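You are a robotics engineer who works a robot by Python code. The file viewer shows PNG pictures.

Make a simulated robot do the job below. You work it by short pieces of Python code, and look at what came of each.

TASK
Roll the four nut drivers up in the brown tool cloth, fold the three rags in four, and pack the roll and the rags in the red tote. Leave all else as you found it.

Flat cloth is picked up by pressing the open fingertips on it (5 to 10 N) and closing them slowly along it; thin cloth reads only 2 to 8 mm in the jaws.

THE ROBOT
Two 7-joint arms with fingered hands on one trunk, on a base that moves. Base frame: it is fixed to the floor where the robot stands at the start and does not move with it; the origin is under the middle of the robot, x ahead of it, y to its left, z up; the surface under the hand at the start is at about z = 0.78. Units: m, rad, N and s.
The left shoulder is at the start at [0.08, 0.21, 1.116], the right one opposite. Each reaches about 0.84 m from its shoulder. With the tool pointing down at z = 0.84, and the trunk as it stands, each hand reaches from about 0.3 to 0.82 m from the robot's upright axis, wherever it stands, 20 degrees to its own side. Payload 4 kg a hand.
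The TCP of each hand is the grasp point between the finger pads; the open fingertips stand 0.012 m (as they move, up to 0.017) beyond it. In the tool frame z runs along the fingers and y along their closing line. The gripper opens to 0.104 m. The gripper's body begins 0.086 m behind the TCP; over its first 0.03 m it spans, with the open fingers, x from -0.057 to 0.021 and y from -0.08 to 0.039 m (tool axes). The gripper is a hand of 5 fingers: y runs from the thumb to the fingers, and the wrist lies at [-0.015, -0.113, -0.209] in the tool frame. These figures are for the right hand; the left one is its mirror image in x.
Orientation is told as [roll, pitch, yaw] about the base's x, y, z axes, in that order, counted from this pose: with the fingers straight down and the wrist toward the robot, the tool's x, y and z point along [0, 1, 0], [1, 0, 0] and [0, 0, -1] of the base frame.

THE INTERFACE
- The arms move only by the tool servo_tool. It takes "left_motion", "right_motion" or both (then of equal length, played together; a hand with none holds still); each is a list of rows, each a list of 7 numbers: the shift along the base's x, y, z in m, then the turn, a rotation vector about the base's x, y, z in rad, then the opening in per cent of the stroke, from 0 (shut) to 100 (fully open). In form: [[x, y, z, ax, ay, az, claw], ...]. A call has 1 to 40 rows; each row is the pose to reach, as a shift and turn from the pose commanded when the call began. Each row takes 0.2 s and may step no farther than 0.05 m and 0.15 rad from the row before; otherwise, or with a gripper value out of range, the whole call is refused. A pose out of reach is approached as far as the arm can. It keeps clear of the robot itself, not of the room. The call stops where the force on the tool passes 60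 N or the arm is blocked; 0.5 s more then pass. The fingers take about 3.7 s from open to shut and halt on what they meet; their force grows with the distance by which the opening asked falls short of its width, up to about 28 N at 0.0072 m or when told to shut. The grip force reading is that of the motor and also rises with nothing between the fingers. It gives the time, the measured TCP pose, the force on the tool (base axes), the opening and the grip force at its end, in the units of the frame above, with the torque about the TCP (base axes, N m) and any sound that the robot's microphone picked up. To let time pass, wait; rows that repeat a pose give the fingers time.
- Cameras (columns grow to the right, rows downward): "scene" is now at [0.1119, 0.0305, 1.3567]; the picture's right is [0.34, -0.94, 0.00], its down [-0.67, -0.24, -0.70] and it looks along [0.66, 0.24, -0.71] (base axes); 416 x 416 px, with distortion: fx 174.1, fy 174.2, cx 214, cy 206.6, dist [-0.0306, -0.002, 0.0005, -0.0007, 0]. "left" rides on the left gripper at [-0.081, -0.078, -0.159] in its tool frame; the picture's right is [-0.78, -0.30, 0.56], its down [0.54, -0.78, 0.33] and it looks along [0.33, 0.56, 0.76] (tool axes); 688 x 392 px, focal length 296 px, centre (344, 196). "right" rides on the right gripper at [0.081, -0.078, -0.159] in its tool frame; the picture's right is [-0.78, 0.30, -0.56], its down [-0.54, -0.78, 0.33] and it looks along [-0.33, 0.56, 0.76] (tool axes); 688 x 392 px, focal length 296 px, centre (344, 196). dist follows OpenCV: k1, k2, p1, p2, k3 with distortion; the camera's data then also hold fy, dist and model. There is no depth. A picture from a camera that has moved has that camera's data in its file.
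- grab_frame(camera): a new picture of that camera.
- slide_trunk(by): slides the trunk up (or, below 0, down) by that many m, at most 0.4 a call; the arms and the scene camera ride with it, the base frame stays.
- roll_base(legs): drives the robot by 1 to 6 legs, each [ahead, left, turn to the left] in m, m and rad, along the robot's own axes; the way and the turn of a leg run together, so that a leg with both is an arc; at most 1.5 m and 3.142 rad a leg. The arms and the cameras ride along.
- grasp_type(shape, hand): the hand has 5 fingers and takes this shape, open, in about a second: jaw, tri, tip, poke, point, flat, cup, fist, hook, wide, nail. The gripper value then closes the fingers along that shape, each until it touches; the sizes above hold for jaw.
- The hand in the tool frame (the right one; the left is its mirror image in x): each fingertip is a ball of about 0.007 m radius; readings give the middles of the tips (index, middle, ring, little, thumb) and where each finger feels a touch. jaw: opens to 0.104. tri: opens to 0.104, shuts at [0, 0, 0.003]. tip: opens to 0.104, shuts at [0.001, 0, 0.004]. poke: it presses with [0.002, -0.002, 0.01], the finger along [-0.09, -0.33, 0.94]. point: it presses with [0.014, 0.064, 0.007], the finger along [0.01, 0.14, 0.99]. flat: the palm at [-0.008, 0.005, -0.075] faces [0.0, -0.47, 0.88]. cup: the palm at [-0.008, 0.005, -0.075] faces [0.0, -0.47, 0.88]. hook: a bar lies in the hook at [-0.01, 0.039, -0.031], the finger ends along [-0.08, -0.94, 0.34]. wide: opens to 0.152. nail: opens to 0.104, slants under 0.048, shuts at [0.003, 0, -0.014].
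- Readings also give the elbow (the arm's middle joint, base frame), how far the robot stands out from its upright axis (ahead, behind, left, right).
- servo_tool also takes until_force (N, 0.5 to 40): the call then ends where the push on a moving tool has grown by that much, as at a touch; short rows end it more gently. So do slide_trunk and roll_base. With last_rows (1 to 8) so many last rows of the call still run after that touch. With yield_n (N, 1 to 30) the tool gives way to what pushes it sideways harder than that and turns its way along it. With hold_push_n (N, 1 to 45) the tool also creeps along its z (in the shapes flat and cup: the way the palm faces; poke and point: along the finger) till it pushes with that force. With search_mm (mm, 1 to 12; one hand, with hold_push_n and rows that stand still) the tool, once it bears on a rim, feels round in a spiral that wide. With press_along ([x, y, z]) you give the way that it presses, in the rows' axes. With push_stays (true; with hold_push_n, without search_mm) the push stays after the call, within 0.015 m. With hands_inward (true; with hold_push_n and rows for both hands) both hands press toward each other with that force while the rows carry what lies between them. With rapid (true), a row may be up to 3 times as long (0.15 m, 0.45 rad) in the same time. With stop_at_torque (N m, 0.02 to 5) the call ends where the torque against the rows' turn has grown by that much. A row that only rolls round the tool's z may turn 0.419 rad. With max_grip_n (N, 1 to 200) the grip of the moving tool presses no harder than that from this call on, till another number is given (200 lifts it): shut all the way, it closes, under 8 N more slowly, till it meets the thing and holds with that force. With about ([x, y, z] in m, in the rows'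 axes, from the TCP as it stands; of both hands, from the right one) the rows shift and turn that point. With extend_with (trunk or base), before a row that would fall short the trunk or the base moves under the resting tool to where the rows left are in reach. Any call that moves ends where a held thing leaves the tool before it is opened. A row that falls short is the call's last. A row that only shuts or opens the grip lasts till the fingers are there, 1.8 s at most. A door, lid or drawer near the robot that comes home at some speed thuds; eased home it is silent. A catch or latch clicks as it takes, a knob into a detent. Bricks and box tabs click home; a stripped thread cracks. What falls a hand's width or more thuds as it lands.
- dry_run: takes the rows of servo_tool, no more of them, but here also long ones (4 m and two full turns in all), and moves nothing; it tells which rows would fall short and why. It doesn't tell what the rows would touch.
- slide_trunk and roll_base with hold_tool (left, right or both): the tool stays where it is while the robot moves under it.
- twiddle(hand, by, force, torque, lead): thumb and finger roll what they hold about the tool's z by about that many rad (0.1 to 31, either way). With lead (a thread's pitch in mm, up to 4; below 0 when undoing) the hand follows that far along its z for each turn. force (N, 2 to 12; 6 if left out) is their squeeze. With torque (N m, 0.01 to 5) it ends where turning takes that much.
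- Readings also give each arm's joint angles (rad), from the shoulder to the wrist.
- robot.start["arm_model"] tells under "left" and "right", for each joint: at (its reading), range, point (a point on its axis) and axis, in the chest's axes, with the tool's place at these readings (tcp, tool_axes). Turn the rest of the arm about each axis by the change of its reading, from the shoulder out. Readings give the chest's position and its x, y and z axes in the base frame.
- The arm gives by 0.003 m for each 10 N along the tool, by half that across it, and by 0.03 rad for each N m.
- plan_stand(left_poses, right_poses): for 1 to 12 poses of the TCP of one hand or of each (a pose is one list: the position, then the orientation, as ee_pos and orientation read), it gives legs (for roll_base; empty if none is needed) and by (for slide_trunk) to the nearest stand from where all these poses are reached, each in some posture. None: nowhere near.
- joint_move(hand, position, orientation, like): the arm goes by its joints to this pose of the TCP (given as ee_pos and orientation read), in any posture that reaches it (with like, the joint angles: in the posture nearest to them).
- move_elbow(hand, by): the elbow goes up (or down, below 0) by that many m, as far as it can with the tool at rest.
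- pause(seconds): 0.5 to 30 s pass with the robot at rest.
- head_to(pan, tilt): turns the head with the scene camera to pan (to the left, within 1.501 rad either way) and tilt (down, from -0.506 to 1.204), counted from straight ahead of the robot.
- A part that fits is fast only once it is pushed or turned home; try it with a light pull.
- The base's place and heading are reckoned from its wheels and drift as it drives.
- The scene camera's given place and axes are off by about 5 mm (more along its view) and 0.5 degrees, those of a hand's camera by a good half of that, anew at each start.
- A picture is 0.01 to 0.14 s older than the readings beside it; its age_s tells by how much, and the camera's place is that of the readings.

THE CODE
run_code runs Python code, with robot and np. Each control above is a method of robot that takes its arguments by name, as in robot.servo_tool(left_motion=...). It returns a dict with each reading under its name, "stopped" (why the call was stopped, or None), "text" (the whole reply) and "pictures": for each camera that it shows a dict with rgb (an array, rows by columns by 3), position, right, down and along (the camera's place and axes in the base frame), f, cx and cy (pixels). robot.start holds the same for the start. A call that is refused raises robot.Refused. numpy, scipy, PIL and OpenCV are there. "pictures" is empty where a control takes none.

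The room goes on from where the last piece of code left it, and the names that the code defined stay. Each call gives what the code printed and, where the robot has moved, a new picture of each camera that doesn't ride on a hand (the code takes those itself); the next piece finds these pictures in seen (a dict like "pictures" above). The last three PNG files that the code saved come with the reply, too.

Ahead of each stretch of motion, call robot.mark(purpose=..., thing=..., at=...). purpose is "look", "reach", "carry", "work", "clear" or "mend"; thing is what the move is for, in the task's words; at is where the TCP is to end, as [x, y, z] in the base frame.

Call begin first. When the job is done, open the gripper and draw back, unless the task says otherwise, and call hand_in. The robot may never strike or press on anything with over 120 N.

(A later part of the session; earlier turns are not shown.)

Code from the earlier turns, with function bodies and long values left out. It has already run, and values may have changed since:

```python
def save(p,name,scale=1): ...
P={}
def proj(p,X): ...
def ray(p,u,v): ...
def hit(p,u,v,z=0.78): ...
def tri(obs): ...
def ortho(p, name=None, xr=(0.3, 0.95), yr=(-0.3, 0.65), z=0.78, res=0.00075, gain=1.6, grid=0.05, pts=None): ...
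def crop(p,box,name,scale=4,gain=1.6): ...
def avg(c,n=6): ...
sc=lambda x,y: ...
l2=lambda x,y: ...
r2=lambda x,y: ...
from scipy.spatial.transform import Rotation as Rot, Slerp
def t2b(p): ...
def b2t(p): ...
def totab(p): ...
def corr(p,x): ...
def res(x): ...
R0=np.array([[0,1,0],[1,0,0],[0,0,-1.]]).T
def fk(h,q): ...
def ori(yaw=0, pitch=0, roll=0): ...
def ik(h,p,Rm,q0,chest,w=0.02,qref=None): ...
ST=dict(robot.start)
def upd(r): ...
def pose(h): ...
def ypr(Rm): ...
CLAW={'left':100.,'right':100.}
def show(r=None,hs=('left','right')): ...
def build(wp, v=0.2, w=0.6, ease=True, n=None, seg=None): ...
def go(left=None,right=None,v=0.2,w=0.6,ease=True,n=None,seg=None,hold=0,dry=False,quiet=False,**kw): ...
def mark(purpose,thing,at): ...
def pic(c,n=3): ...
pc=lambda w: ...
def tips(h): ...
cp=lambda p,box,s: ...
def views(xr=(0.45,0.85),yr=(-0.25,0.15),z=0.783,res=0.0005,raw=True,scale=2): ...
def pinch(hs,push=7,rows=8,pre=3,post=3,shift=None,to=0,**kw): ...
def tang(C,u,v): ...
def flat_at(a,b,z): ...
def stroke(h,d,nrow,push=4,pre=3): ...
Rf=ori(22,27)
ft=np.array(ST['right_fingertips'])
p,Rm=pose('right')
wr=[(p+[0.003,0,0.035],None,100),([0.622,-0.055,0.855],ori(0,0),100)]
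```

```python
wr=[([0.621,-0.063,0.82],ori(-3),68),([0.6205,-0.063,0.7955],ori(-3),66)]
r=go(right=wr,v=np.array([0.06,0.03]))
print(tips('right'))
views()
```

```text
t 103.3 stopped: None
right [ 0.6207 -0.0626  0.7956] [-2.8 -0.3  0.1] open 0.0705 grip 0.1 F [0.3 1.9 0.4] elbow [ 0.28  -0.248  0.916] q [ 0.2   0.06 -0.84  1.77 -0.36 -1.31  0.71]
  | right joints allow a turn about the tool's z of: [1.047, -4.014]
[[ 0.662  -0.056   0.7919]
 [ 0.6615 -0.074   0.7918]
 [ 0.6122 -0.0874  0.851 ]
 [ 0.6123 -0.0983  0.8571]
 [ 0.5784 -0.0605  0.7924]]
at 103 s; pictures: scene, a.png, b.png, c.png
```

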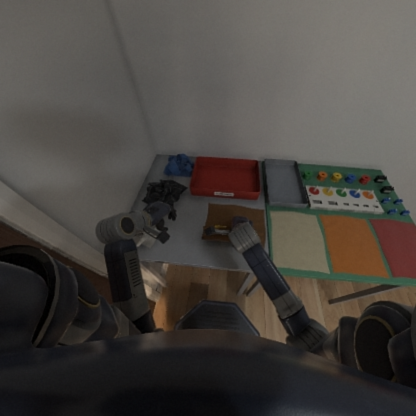

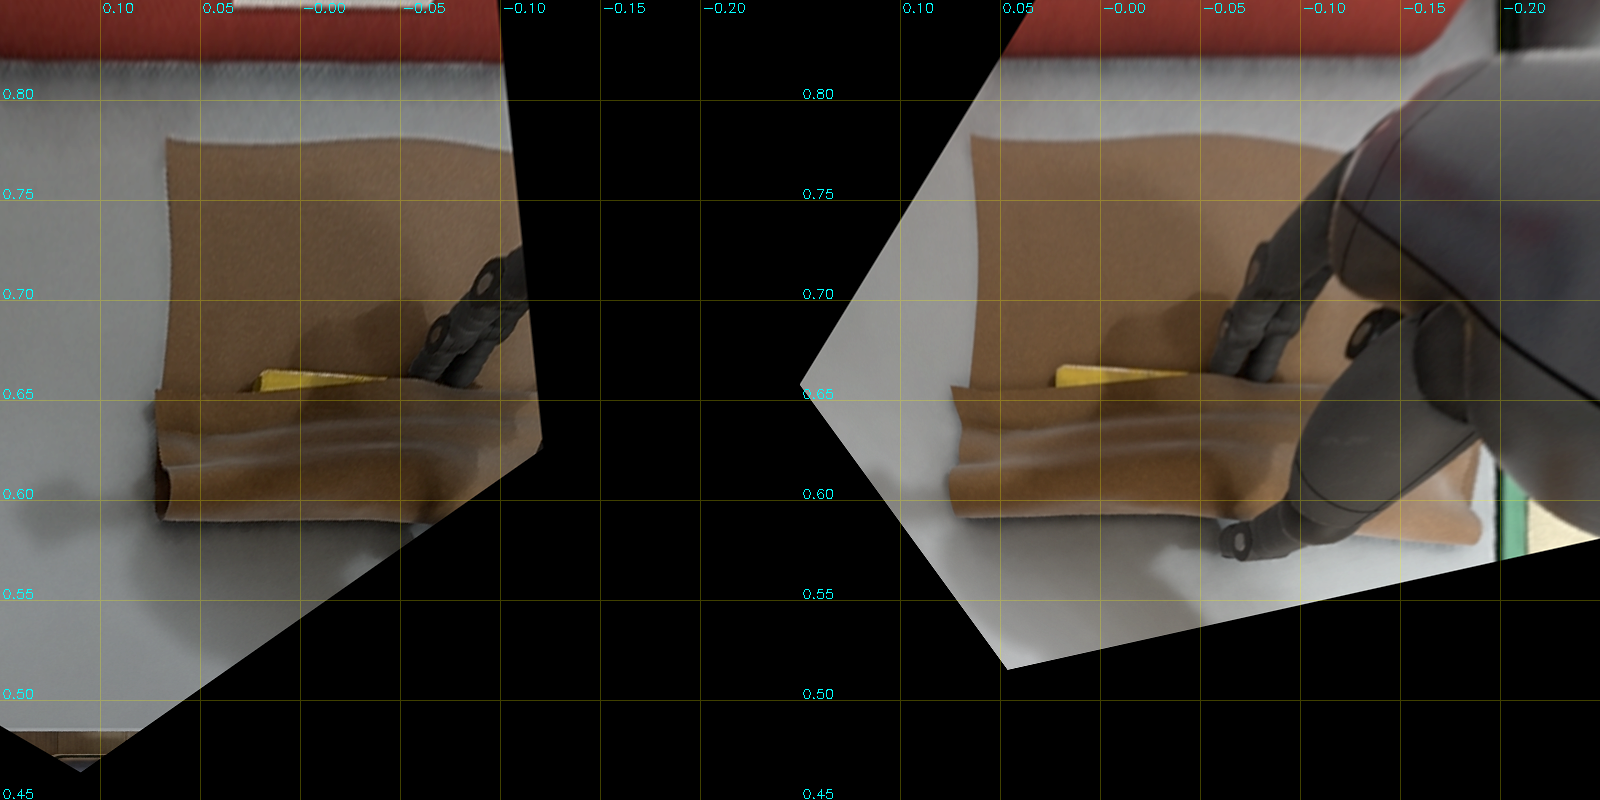

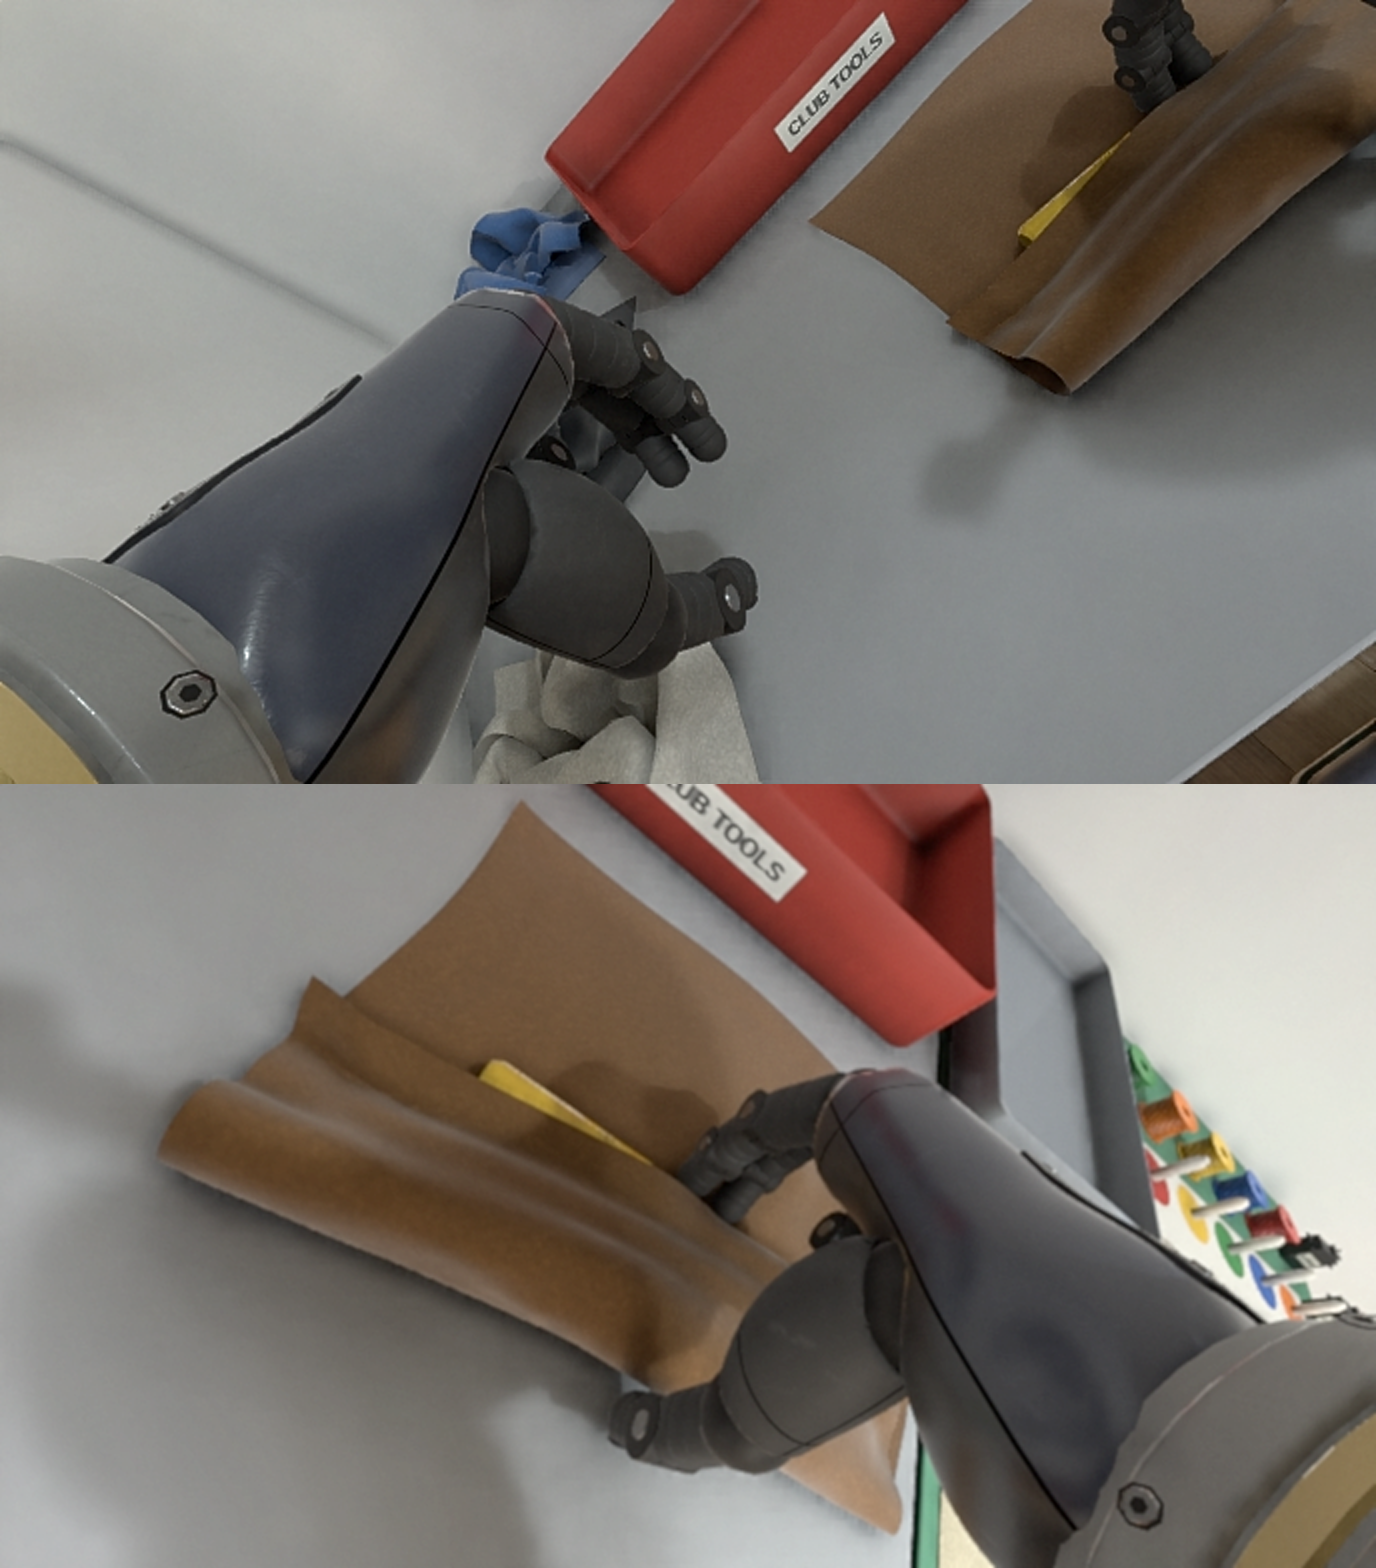

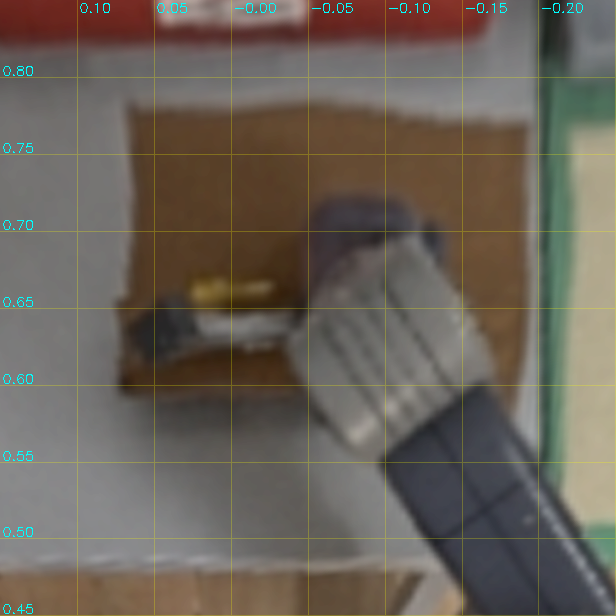

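```python
def two(th,fi,b,yaw=-3):
    th=np.array(th);fi=np.array(fi);d=fi-th;D=np.linalg.norm(d);pt=np.degrees(np.arctan2(d[1],d[0]))
    Rm=ori(yaw,pt);m=(th+fi)/2
    return (np.array([m[0],b,m[1]])-Rm@np.array([0,0,0.0033]),Rm,float(np.clip(pc(D-0.015),0,100)))
mark('work','brown tool cloth',[0.63,-0.063,0.805])
wr=[two((0.579,0.793),(0.668,0.800),-0.063),two((0.581,0.793),(0.668,0.816),-0.063),two((0.593,0.793),(0.671,0.817),-0.063)]
r=go(right=wr,v=0.025,w=0.3)
print(tips('right'))
views()
```

```text
t 105.1 stopped: None
right [ 0.6313 -0.0634  0.8078] [-3.3 17.2  0. ] open 0.0653 grip 0.0 F [-0.9  1.6  0.3] elbow [ 0.214 -0.236  0.922] q [ 0.19 -0.16 -0.81  1.79 -0.77 -0.96  0.84]
  | right joints allow a turn about the tool's z of: [1.396, -4.887]
[[ 0.6713 -0.0569  0.8154]
 [ 0.6696 -0.0748  0.8154]
 [ 0.6064 -0.0872  0.8585]
 [ 0.6046 -0.0979  0.8645]
 [ 0.5953 -0.0607  0.7937]]
at 106 s; pictures: scene, a.png, b.png, c.png
```

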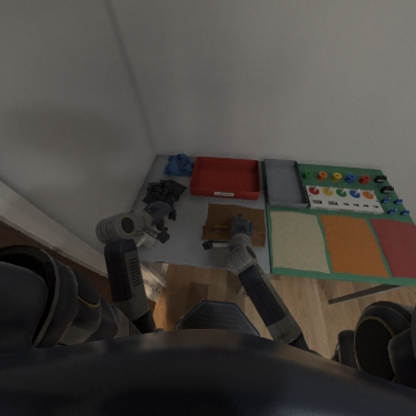

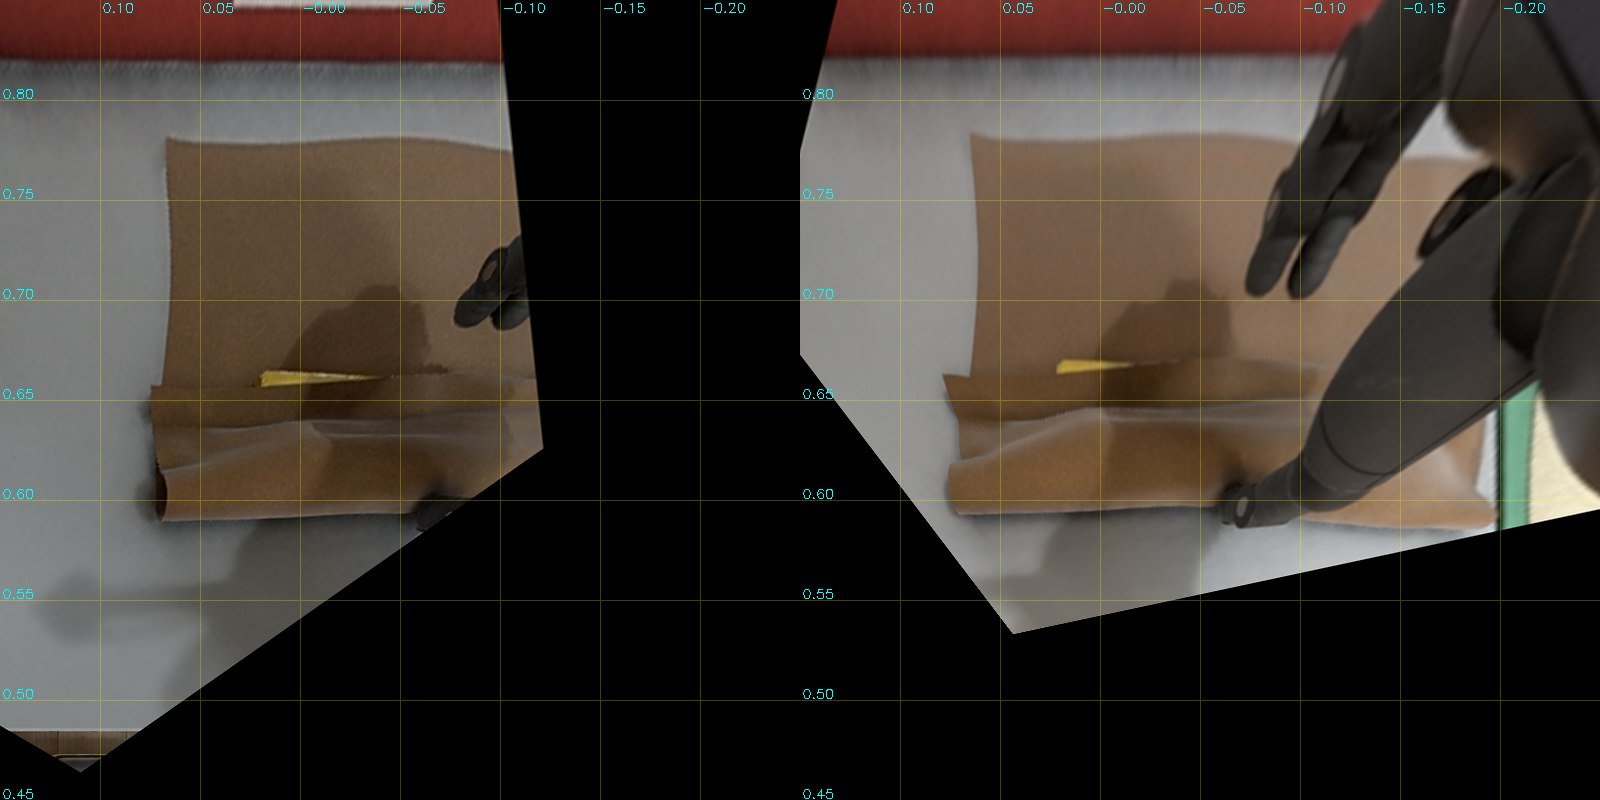

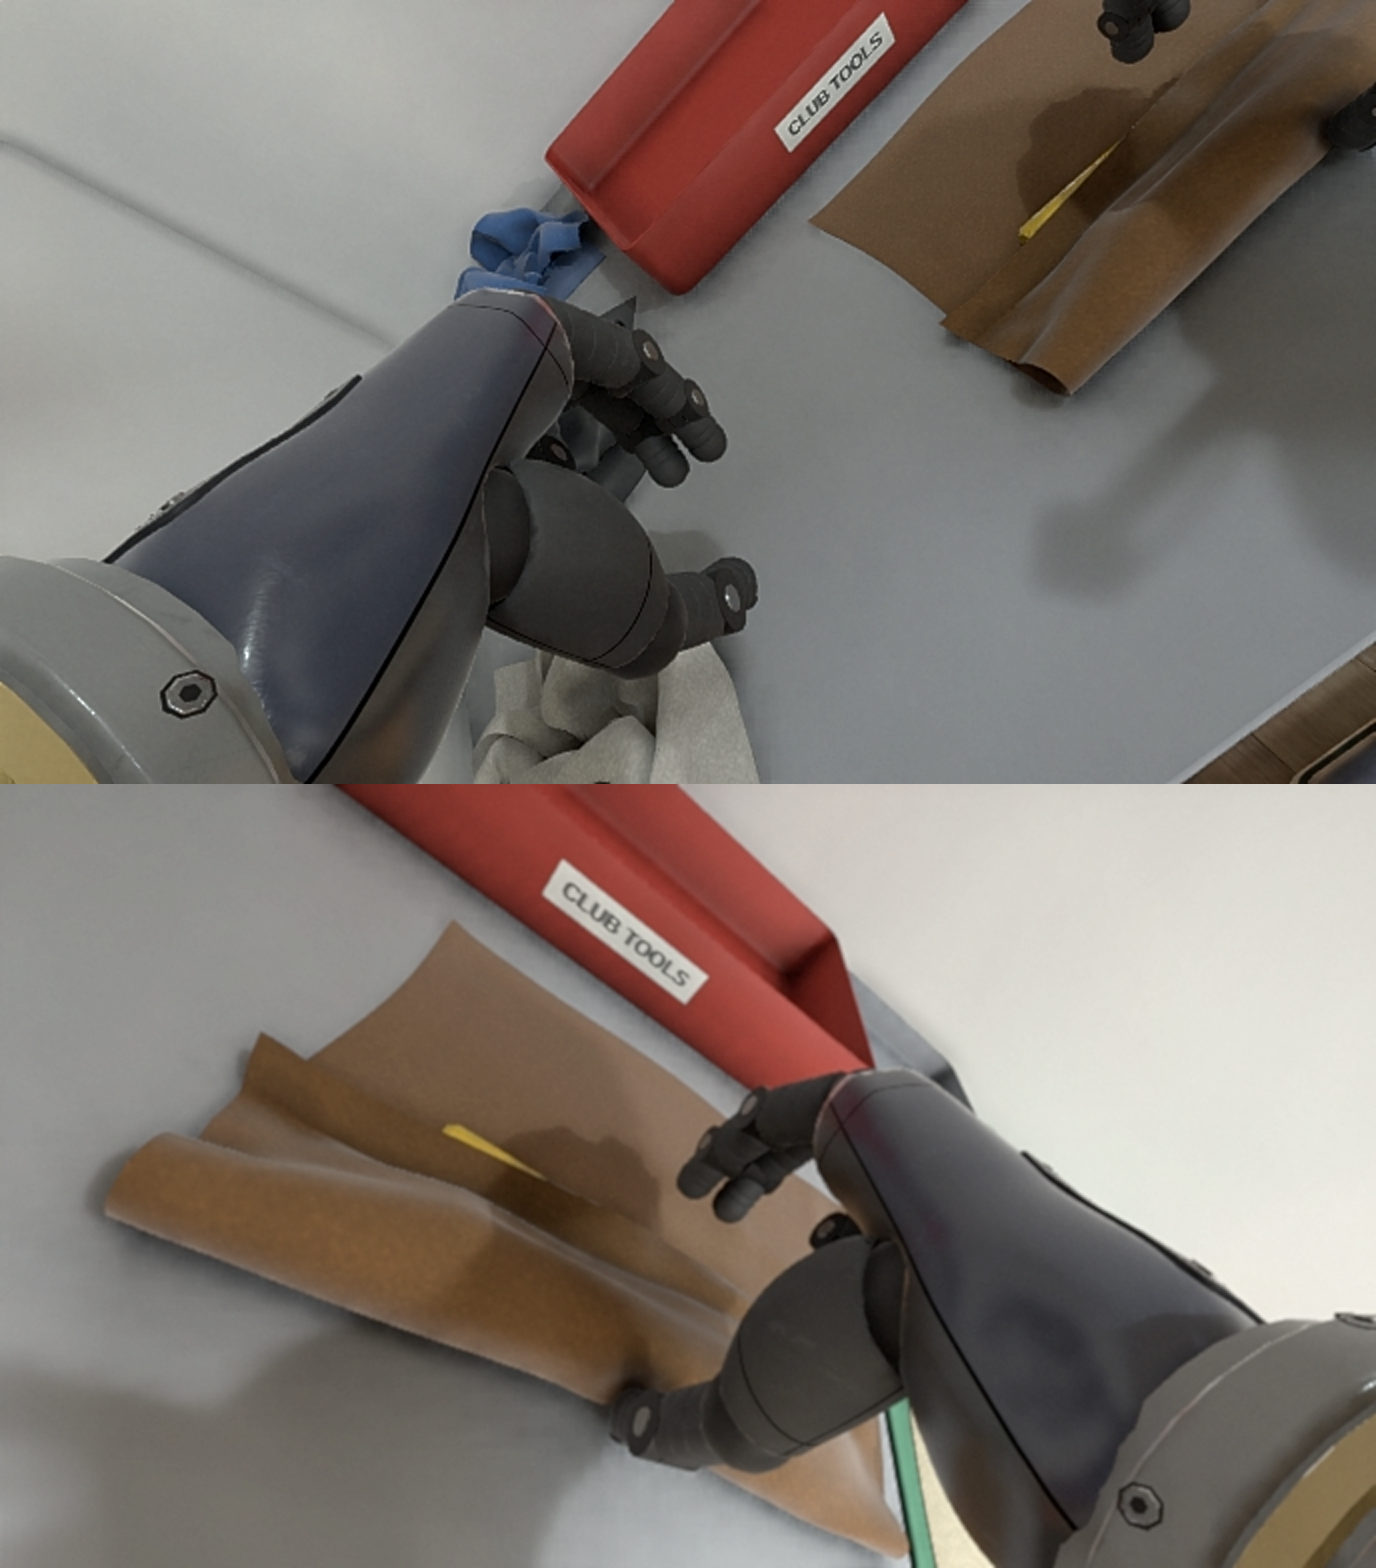

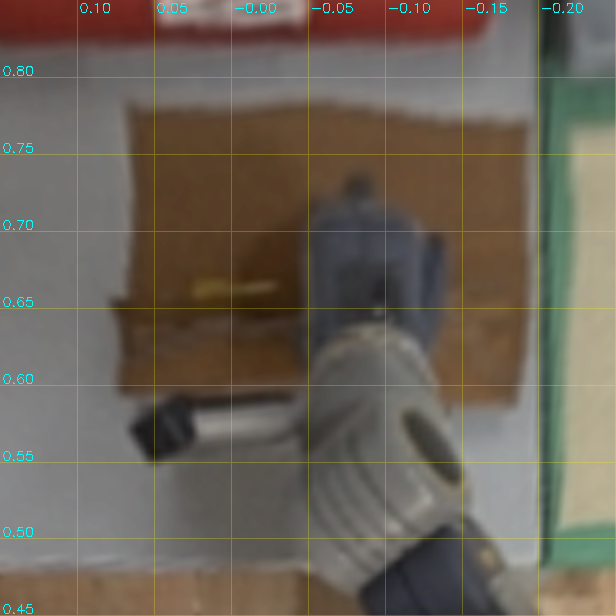

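```python
b_=-0.061
wr=[two((0.594,0.793),(0.651,0.816),b_),two((0.594,0.793),(0.649,0.8065),b_),two((0.596,0.793),(0.661,0.803),b_),two((0.598,0.793),(0.672,0.7925),b_)]
r=go(right=wr,v=0.02,w=0.25)
print(tips('right'))
views()
```

```text
t 108.5 stopped: None
right [ 0.6348 -0.0602  0.7962] [-2.9 -0.3  0.1] open 0.0571 grip 0.0 F [ 0.   1.1 -0.5] elbow [ 0.299 -0.252  0.916] q [ 0.18  0.12 -0.84  1.73 -0.33 -1.32  0.73]
  | right joints allow a turn about the tool's z of: [1.222, -4.014]
[[ 0.6713 -0.0534  0.7915]
 [ 0.6696 -0.0708  0.7912]
 [ 0.6263 -0.085   0.8516]
 [ 0.6254 -0.0964  0.8578]
 [ 0.5976 -0.0586  0.7936]]
at 109 s; pictures: scene, a.png, b.png, c.png
```

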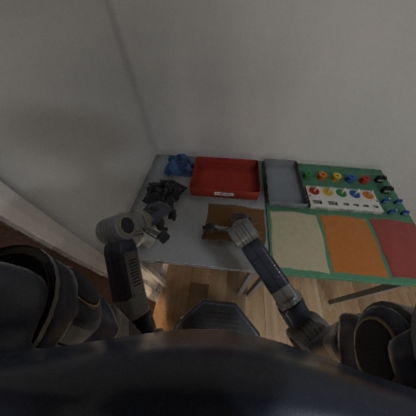

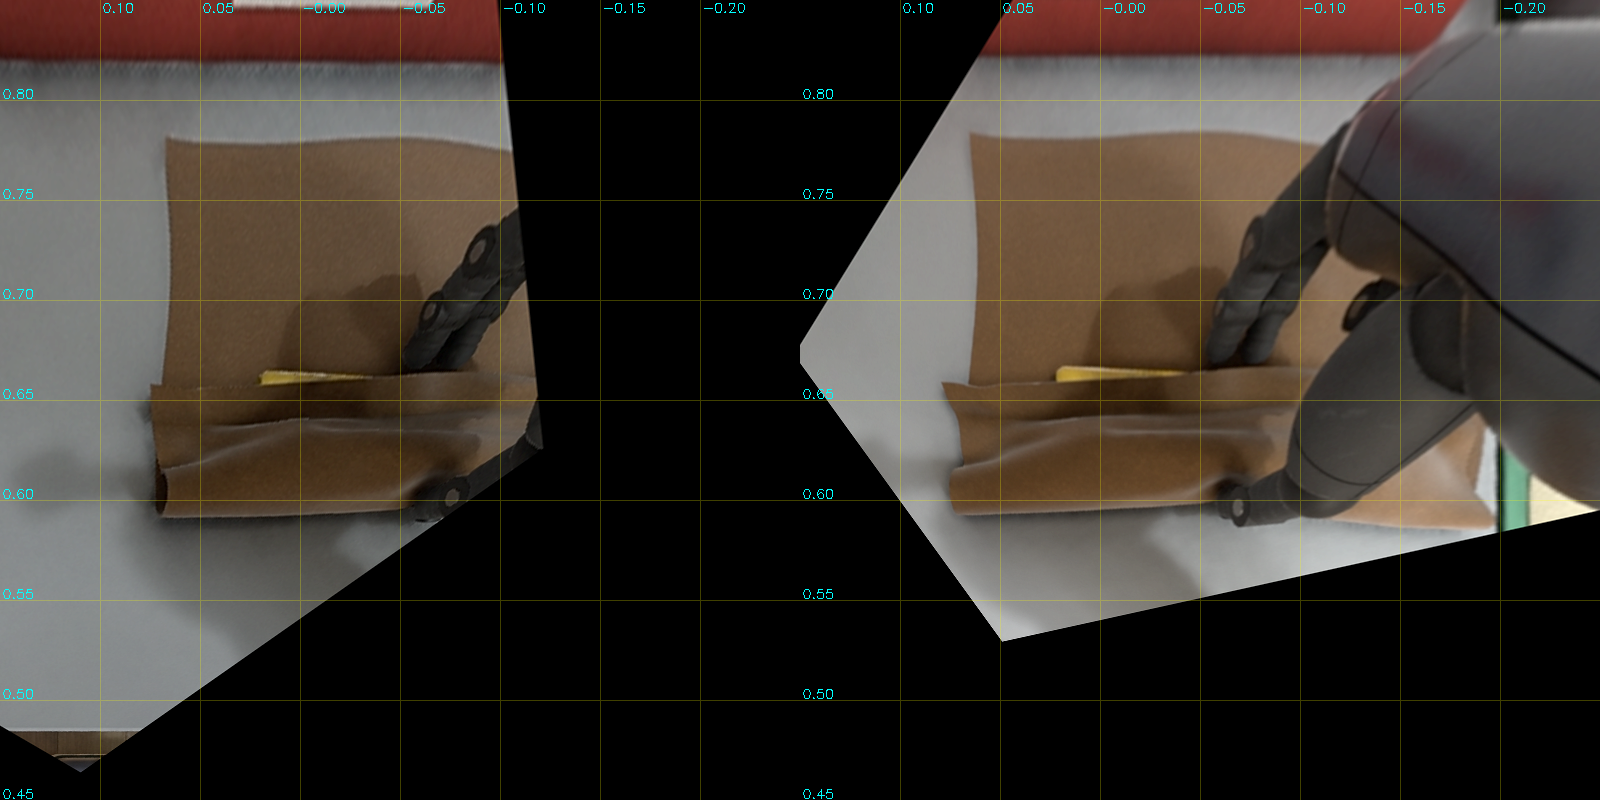

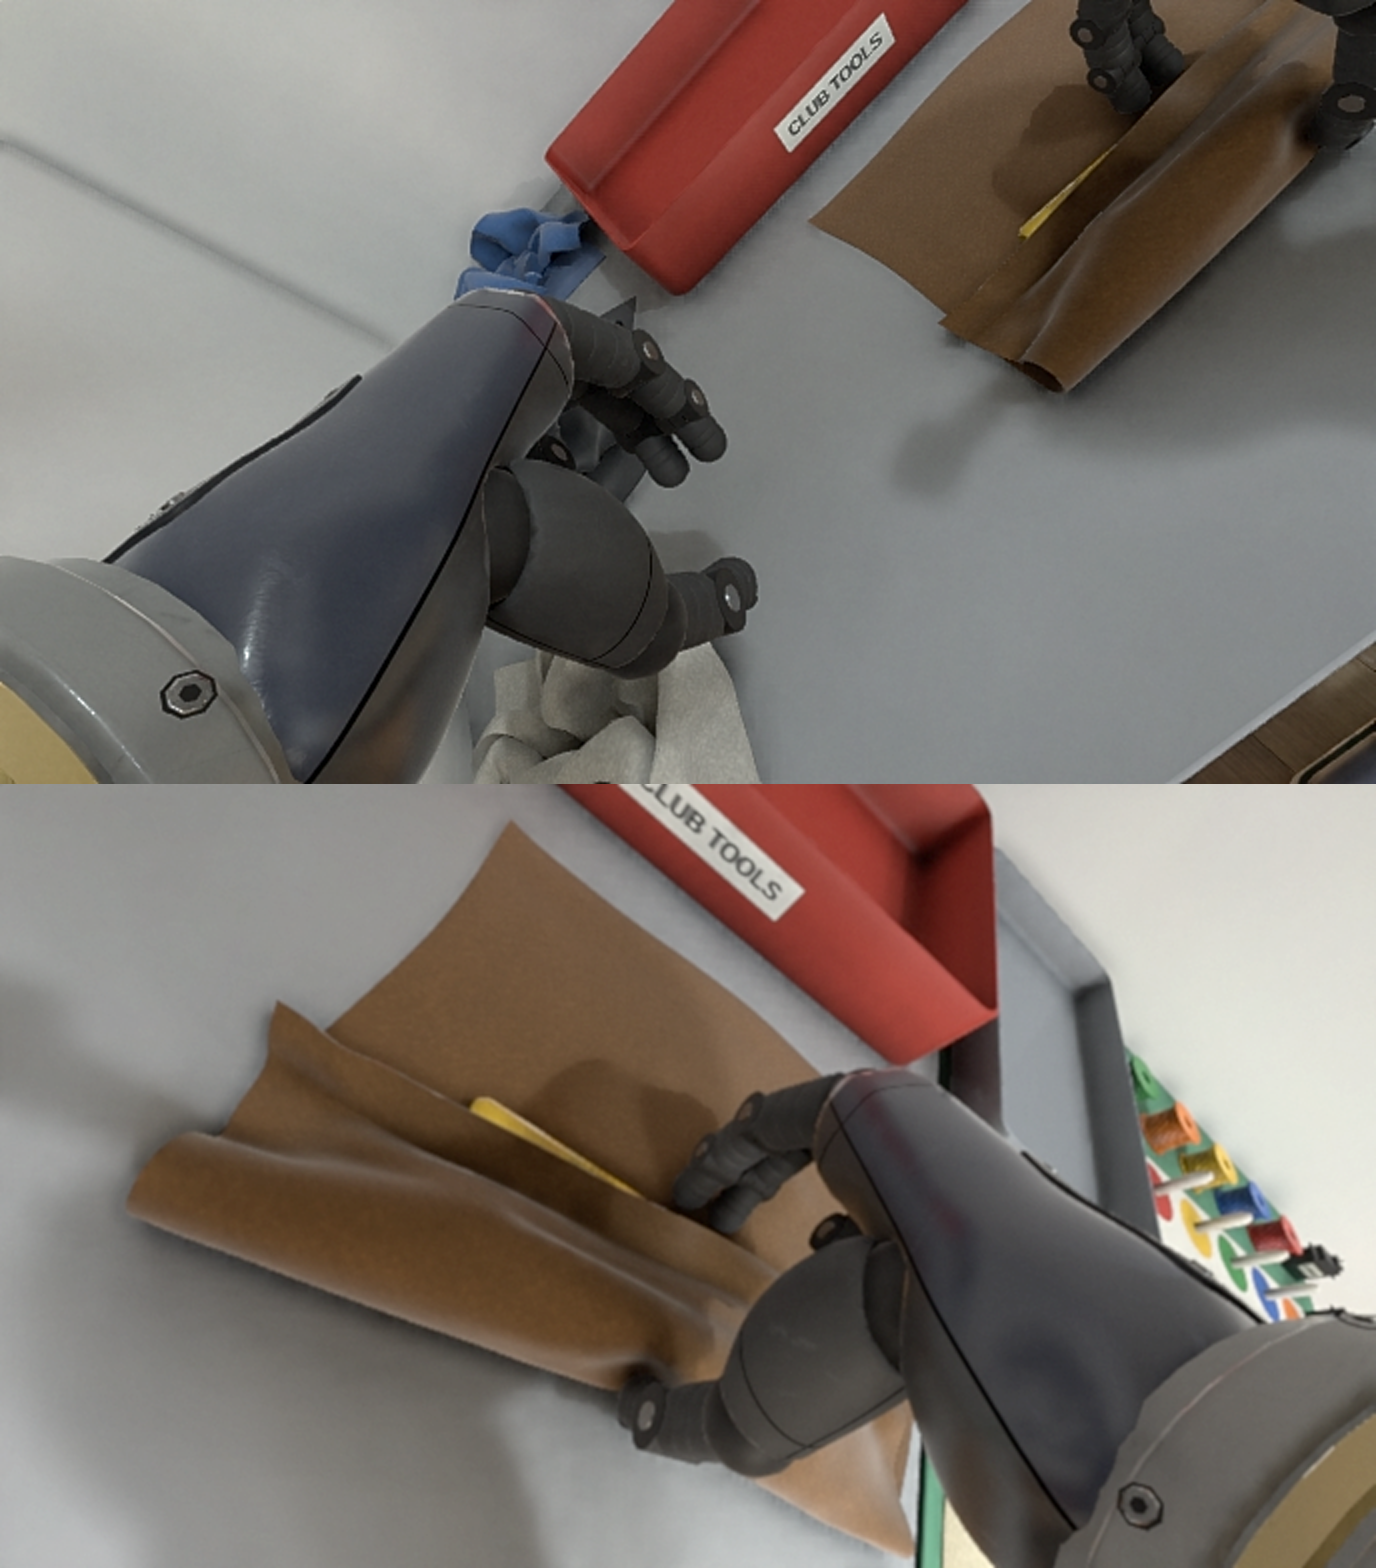

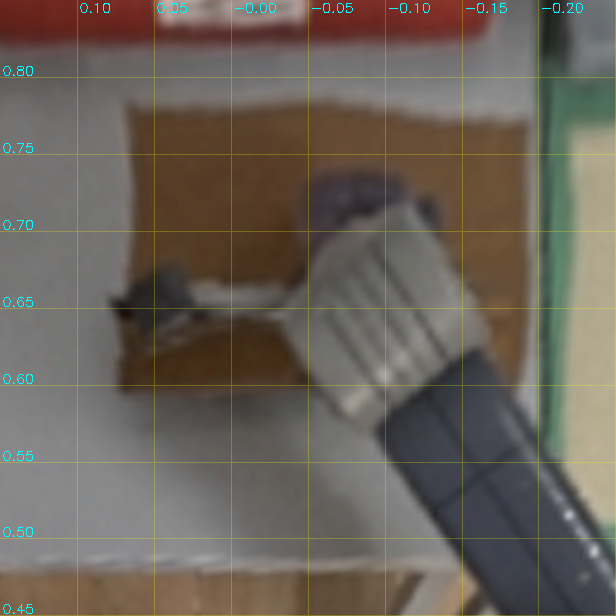

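```python
wr=[two((0.612,0.7925),(0.661,0.7915),b_),two((0.618,0.7925),(0.655,0.7915),b_)]
r=go(right=wr,seg=[1.4,0.8],ease=False,hold=2,max_grip_n=9)
print(tips('right'))
views()
```

```text
t 111.2 stopped: None
right [ 0.6368 -0.0612  0.7975] [-3.  -1.3  0. ] open 0.0302 grip 5.1 F [0.2 0.6 4.8] elbow [ 0.305 -0.253  0.917] q [ 0.18  0.15 -0.83  1.72 -0.3  -1.35  0.73]
  | left_mean force: [-1.56, -0.35, 0.24]
  | right_mean force: [0.13, 0.62, 4.72]
  | right_touch: [[0.0101, 0.0177, 0.0054], [-0.0089, 0.0171, 0.0061], -, -, [-0.0002, -0.0145, 0.0079]]
  | right joints allow a turn about the tool's z of: [1.222, -3.84]
[[ 0.6602 -0.0534  0.7929]
 [ 0.6584 -0.0716  0.7944]
 [ 0.6306 -0.0858  0.8597]
 [ 0.6289 -0.098   0.8645]
 [ 0.6173 -0.0599  0.7962]]
at 111 s; pictures: scene, a.png, b.png, c.png
```

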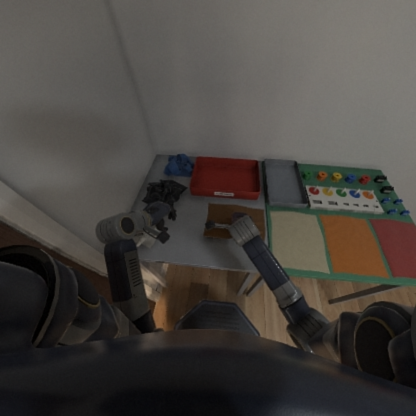

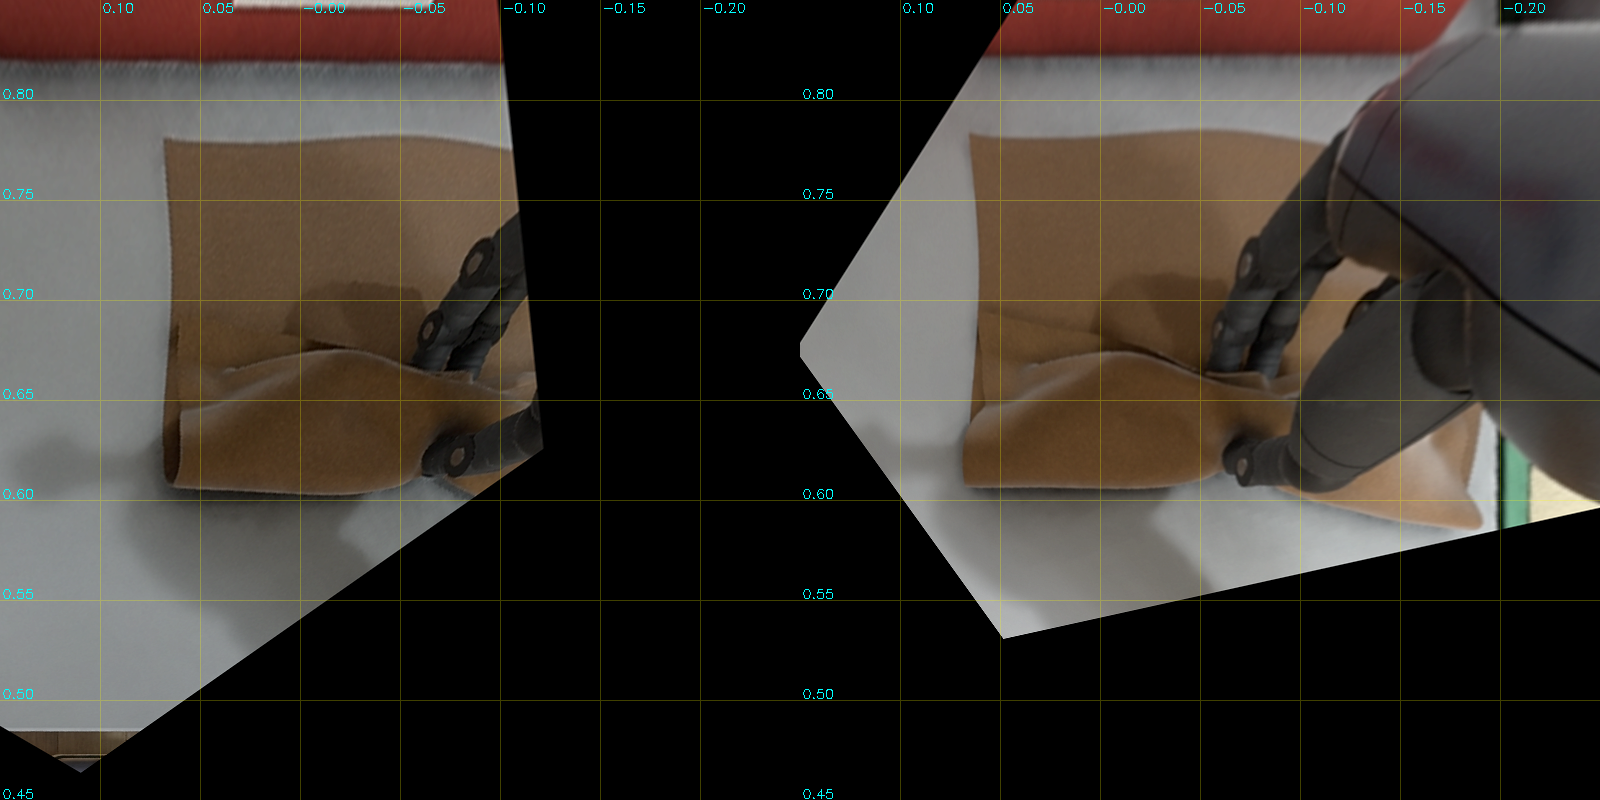

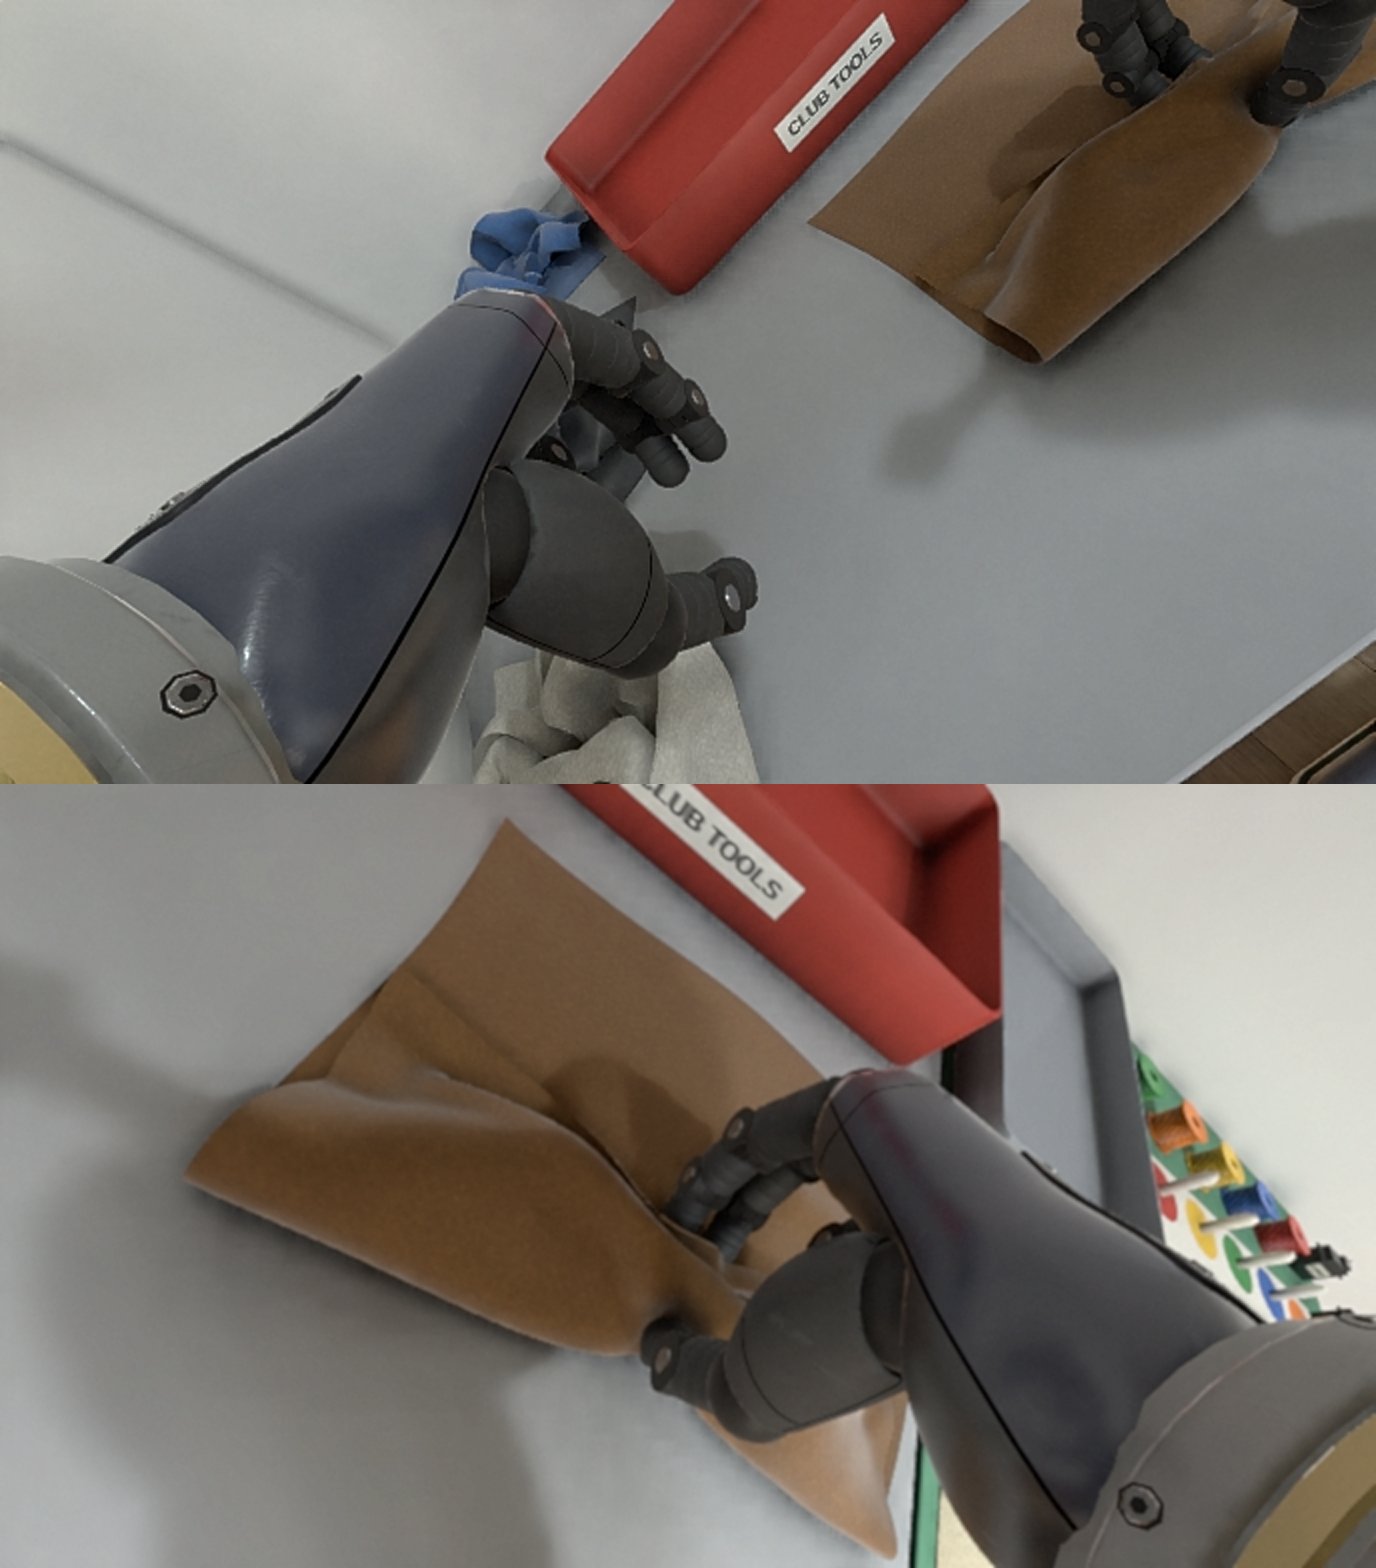

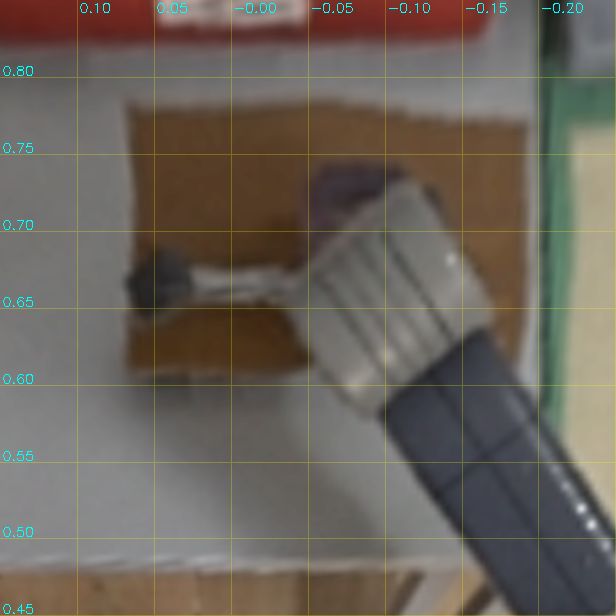

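```python
def ori2(h,pitch,yaw=15,roll=10,sk=-2):
    s=1 if h=='right' else -1
    return (Rot.from_euler('z',sk,degrees=True)*Rot.from_euler('y',-pitch,degrees=True)*Rot.from_euler('z',s*yaw,degrees=True)*Rot.from_euler('x',s*roll,degrees=True)).as_matrix()@R0
mark('clear','brown tool cloth',[0.635,-0.118,0.85])
p,Rm=pose('right')
wr=[(p+[0,0,-0.001],None,48),(p+[0,-0.005,0.035],None,60),([0.632,-0.119,0.85],ori2('right',5),80),([0.632,-0.119,0.848],ori2('right',5),90)]
wl=[([0.60,0.185,0.885],None,40),([0.605,0.17,0.885],None,50),([0.63,0.06,0.86],ori2('left',5),80),([0.636,0.004,0.848],ori2('left',5),90)]
go(wl,wr,v=0.12,dry=True)
```

```text
15 rows; every row is in reach
left fingertips at the last pose, as now bent (base frame): [[0.643, 0.13, 0.847], [0.644, 0.148, 0.845], [0.612, 0.175, 0.899], [0.611, 0.188, 0.903], [0.598, 0.143, 0.843]]
right fingertips at the last pose, as now bent (base frame): [[0.659, 0.038, 0.845], [0.666, 0.022, 0.843], [0.647, -0.015, 0.902], [0.651, -0.027, 0.905], [0.625, 0.012, 0.842]]
at 111 s; pictures: scene
```

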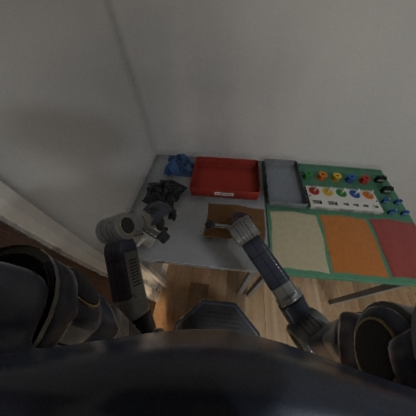

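```python
r=go(wl,wr,v=0.12)
for h in('left','right'):
    r=upd(robot.grasp_type(shape='jaw',hand=h));CLAW[h]=100.
views()
for c in('left','right'): print(P[c]['position'])
```

```text
t 115.6 stopped: None
left [0.636  0.0036 0.8476] [-17.3   4.9  -8.4] open 0.0943 grip 0.1 F [-0.1  1.   1.6] elbow [0.28  0.208 0.916] q [ 0.52  0.08 -0.95  1.89  0.08 -1.19  0.2 ]
right [ 0.632  -0.1195  0.8462] [13.1  4.5  8.8] open 0.0954 grip 0.2 F [1.2 1.8 0.1] elbow [ 0.243 -0.229  0.917] q [ 0.46 -0.05 -0.59  1.98  0.17 -1.22 -0.05]
  | left joints allow a turn about the tool's z of: [3.665, -1.396]
  | right joints allow a turn about the tool's z of: [1.396, -3.665]
[ 0.531 -0.022  1.01 ]
[ 0.5303 -0.0864  1.0092]
at 117 s; pictures: scene, a.png, b.png, c.png
```

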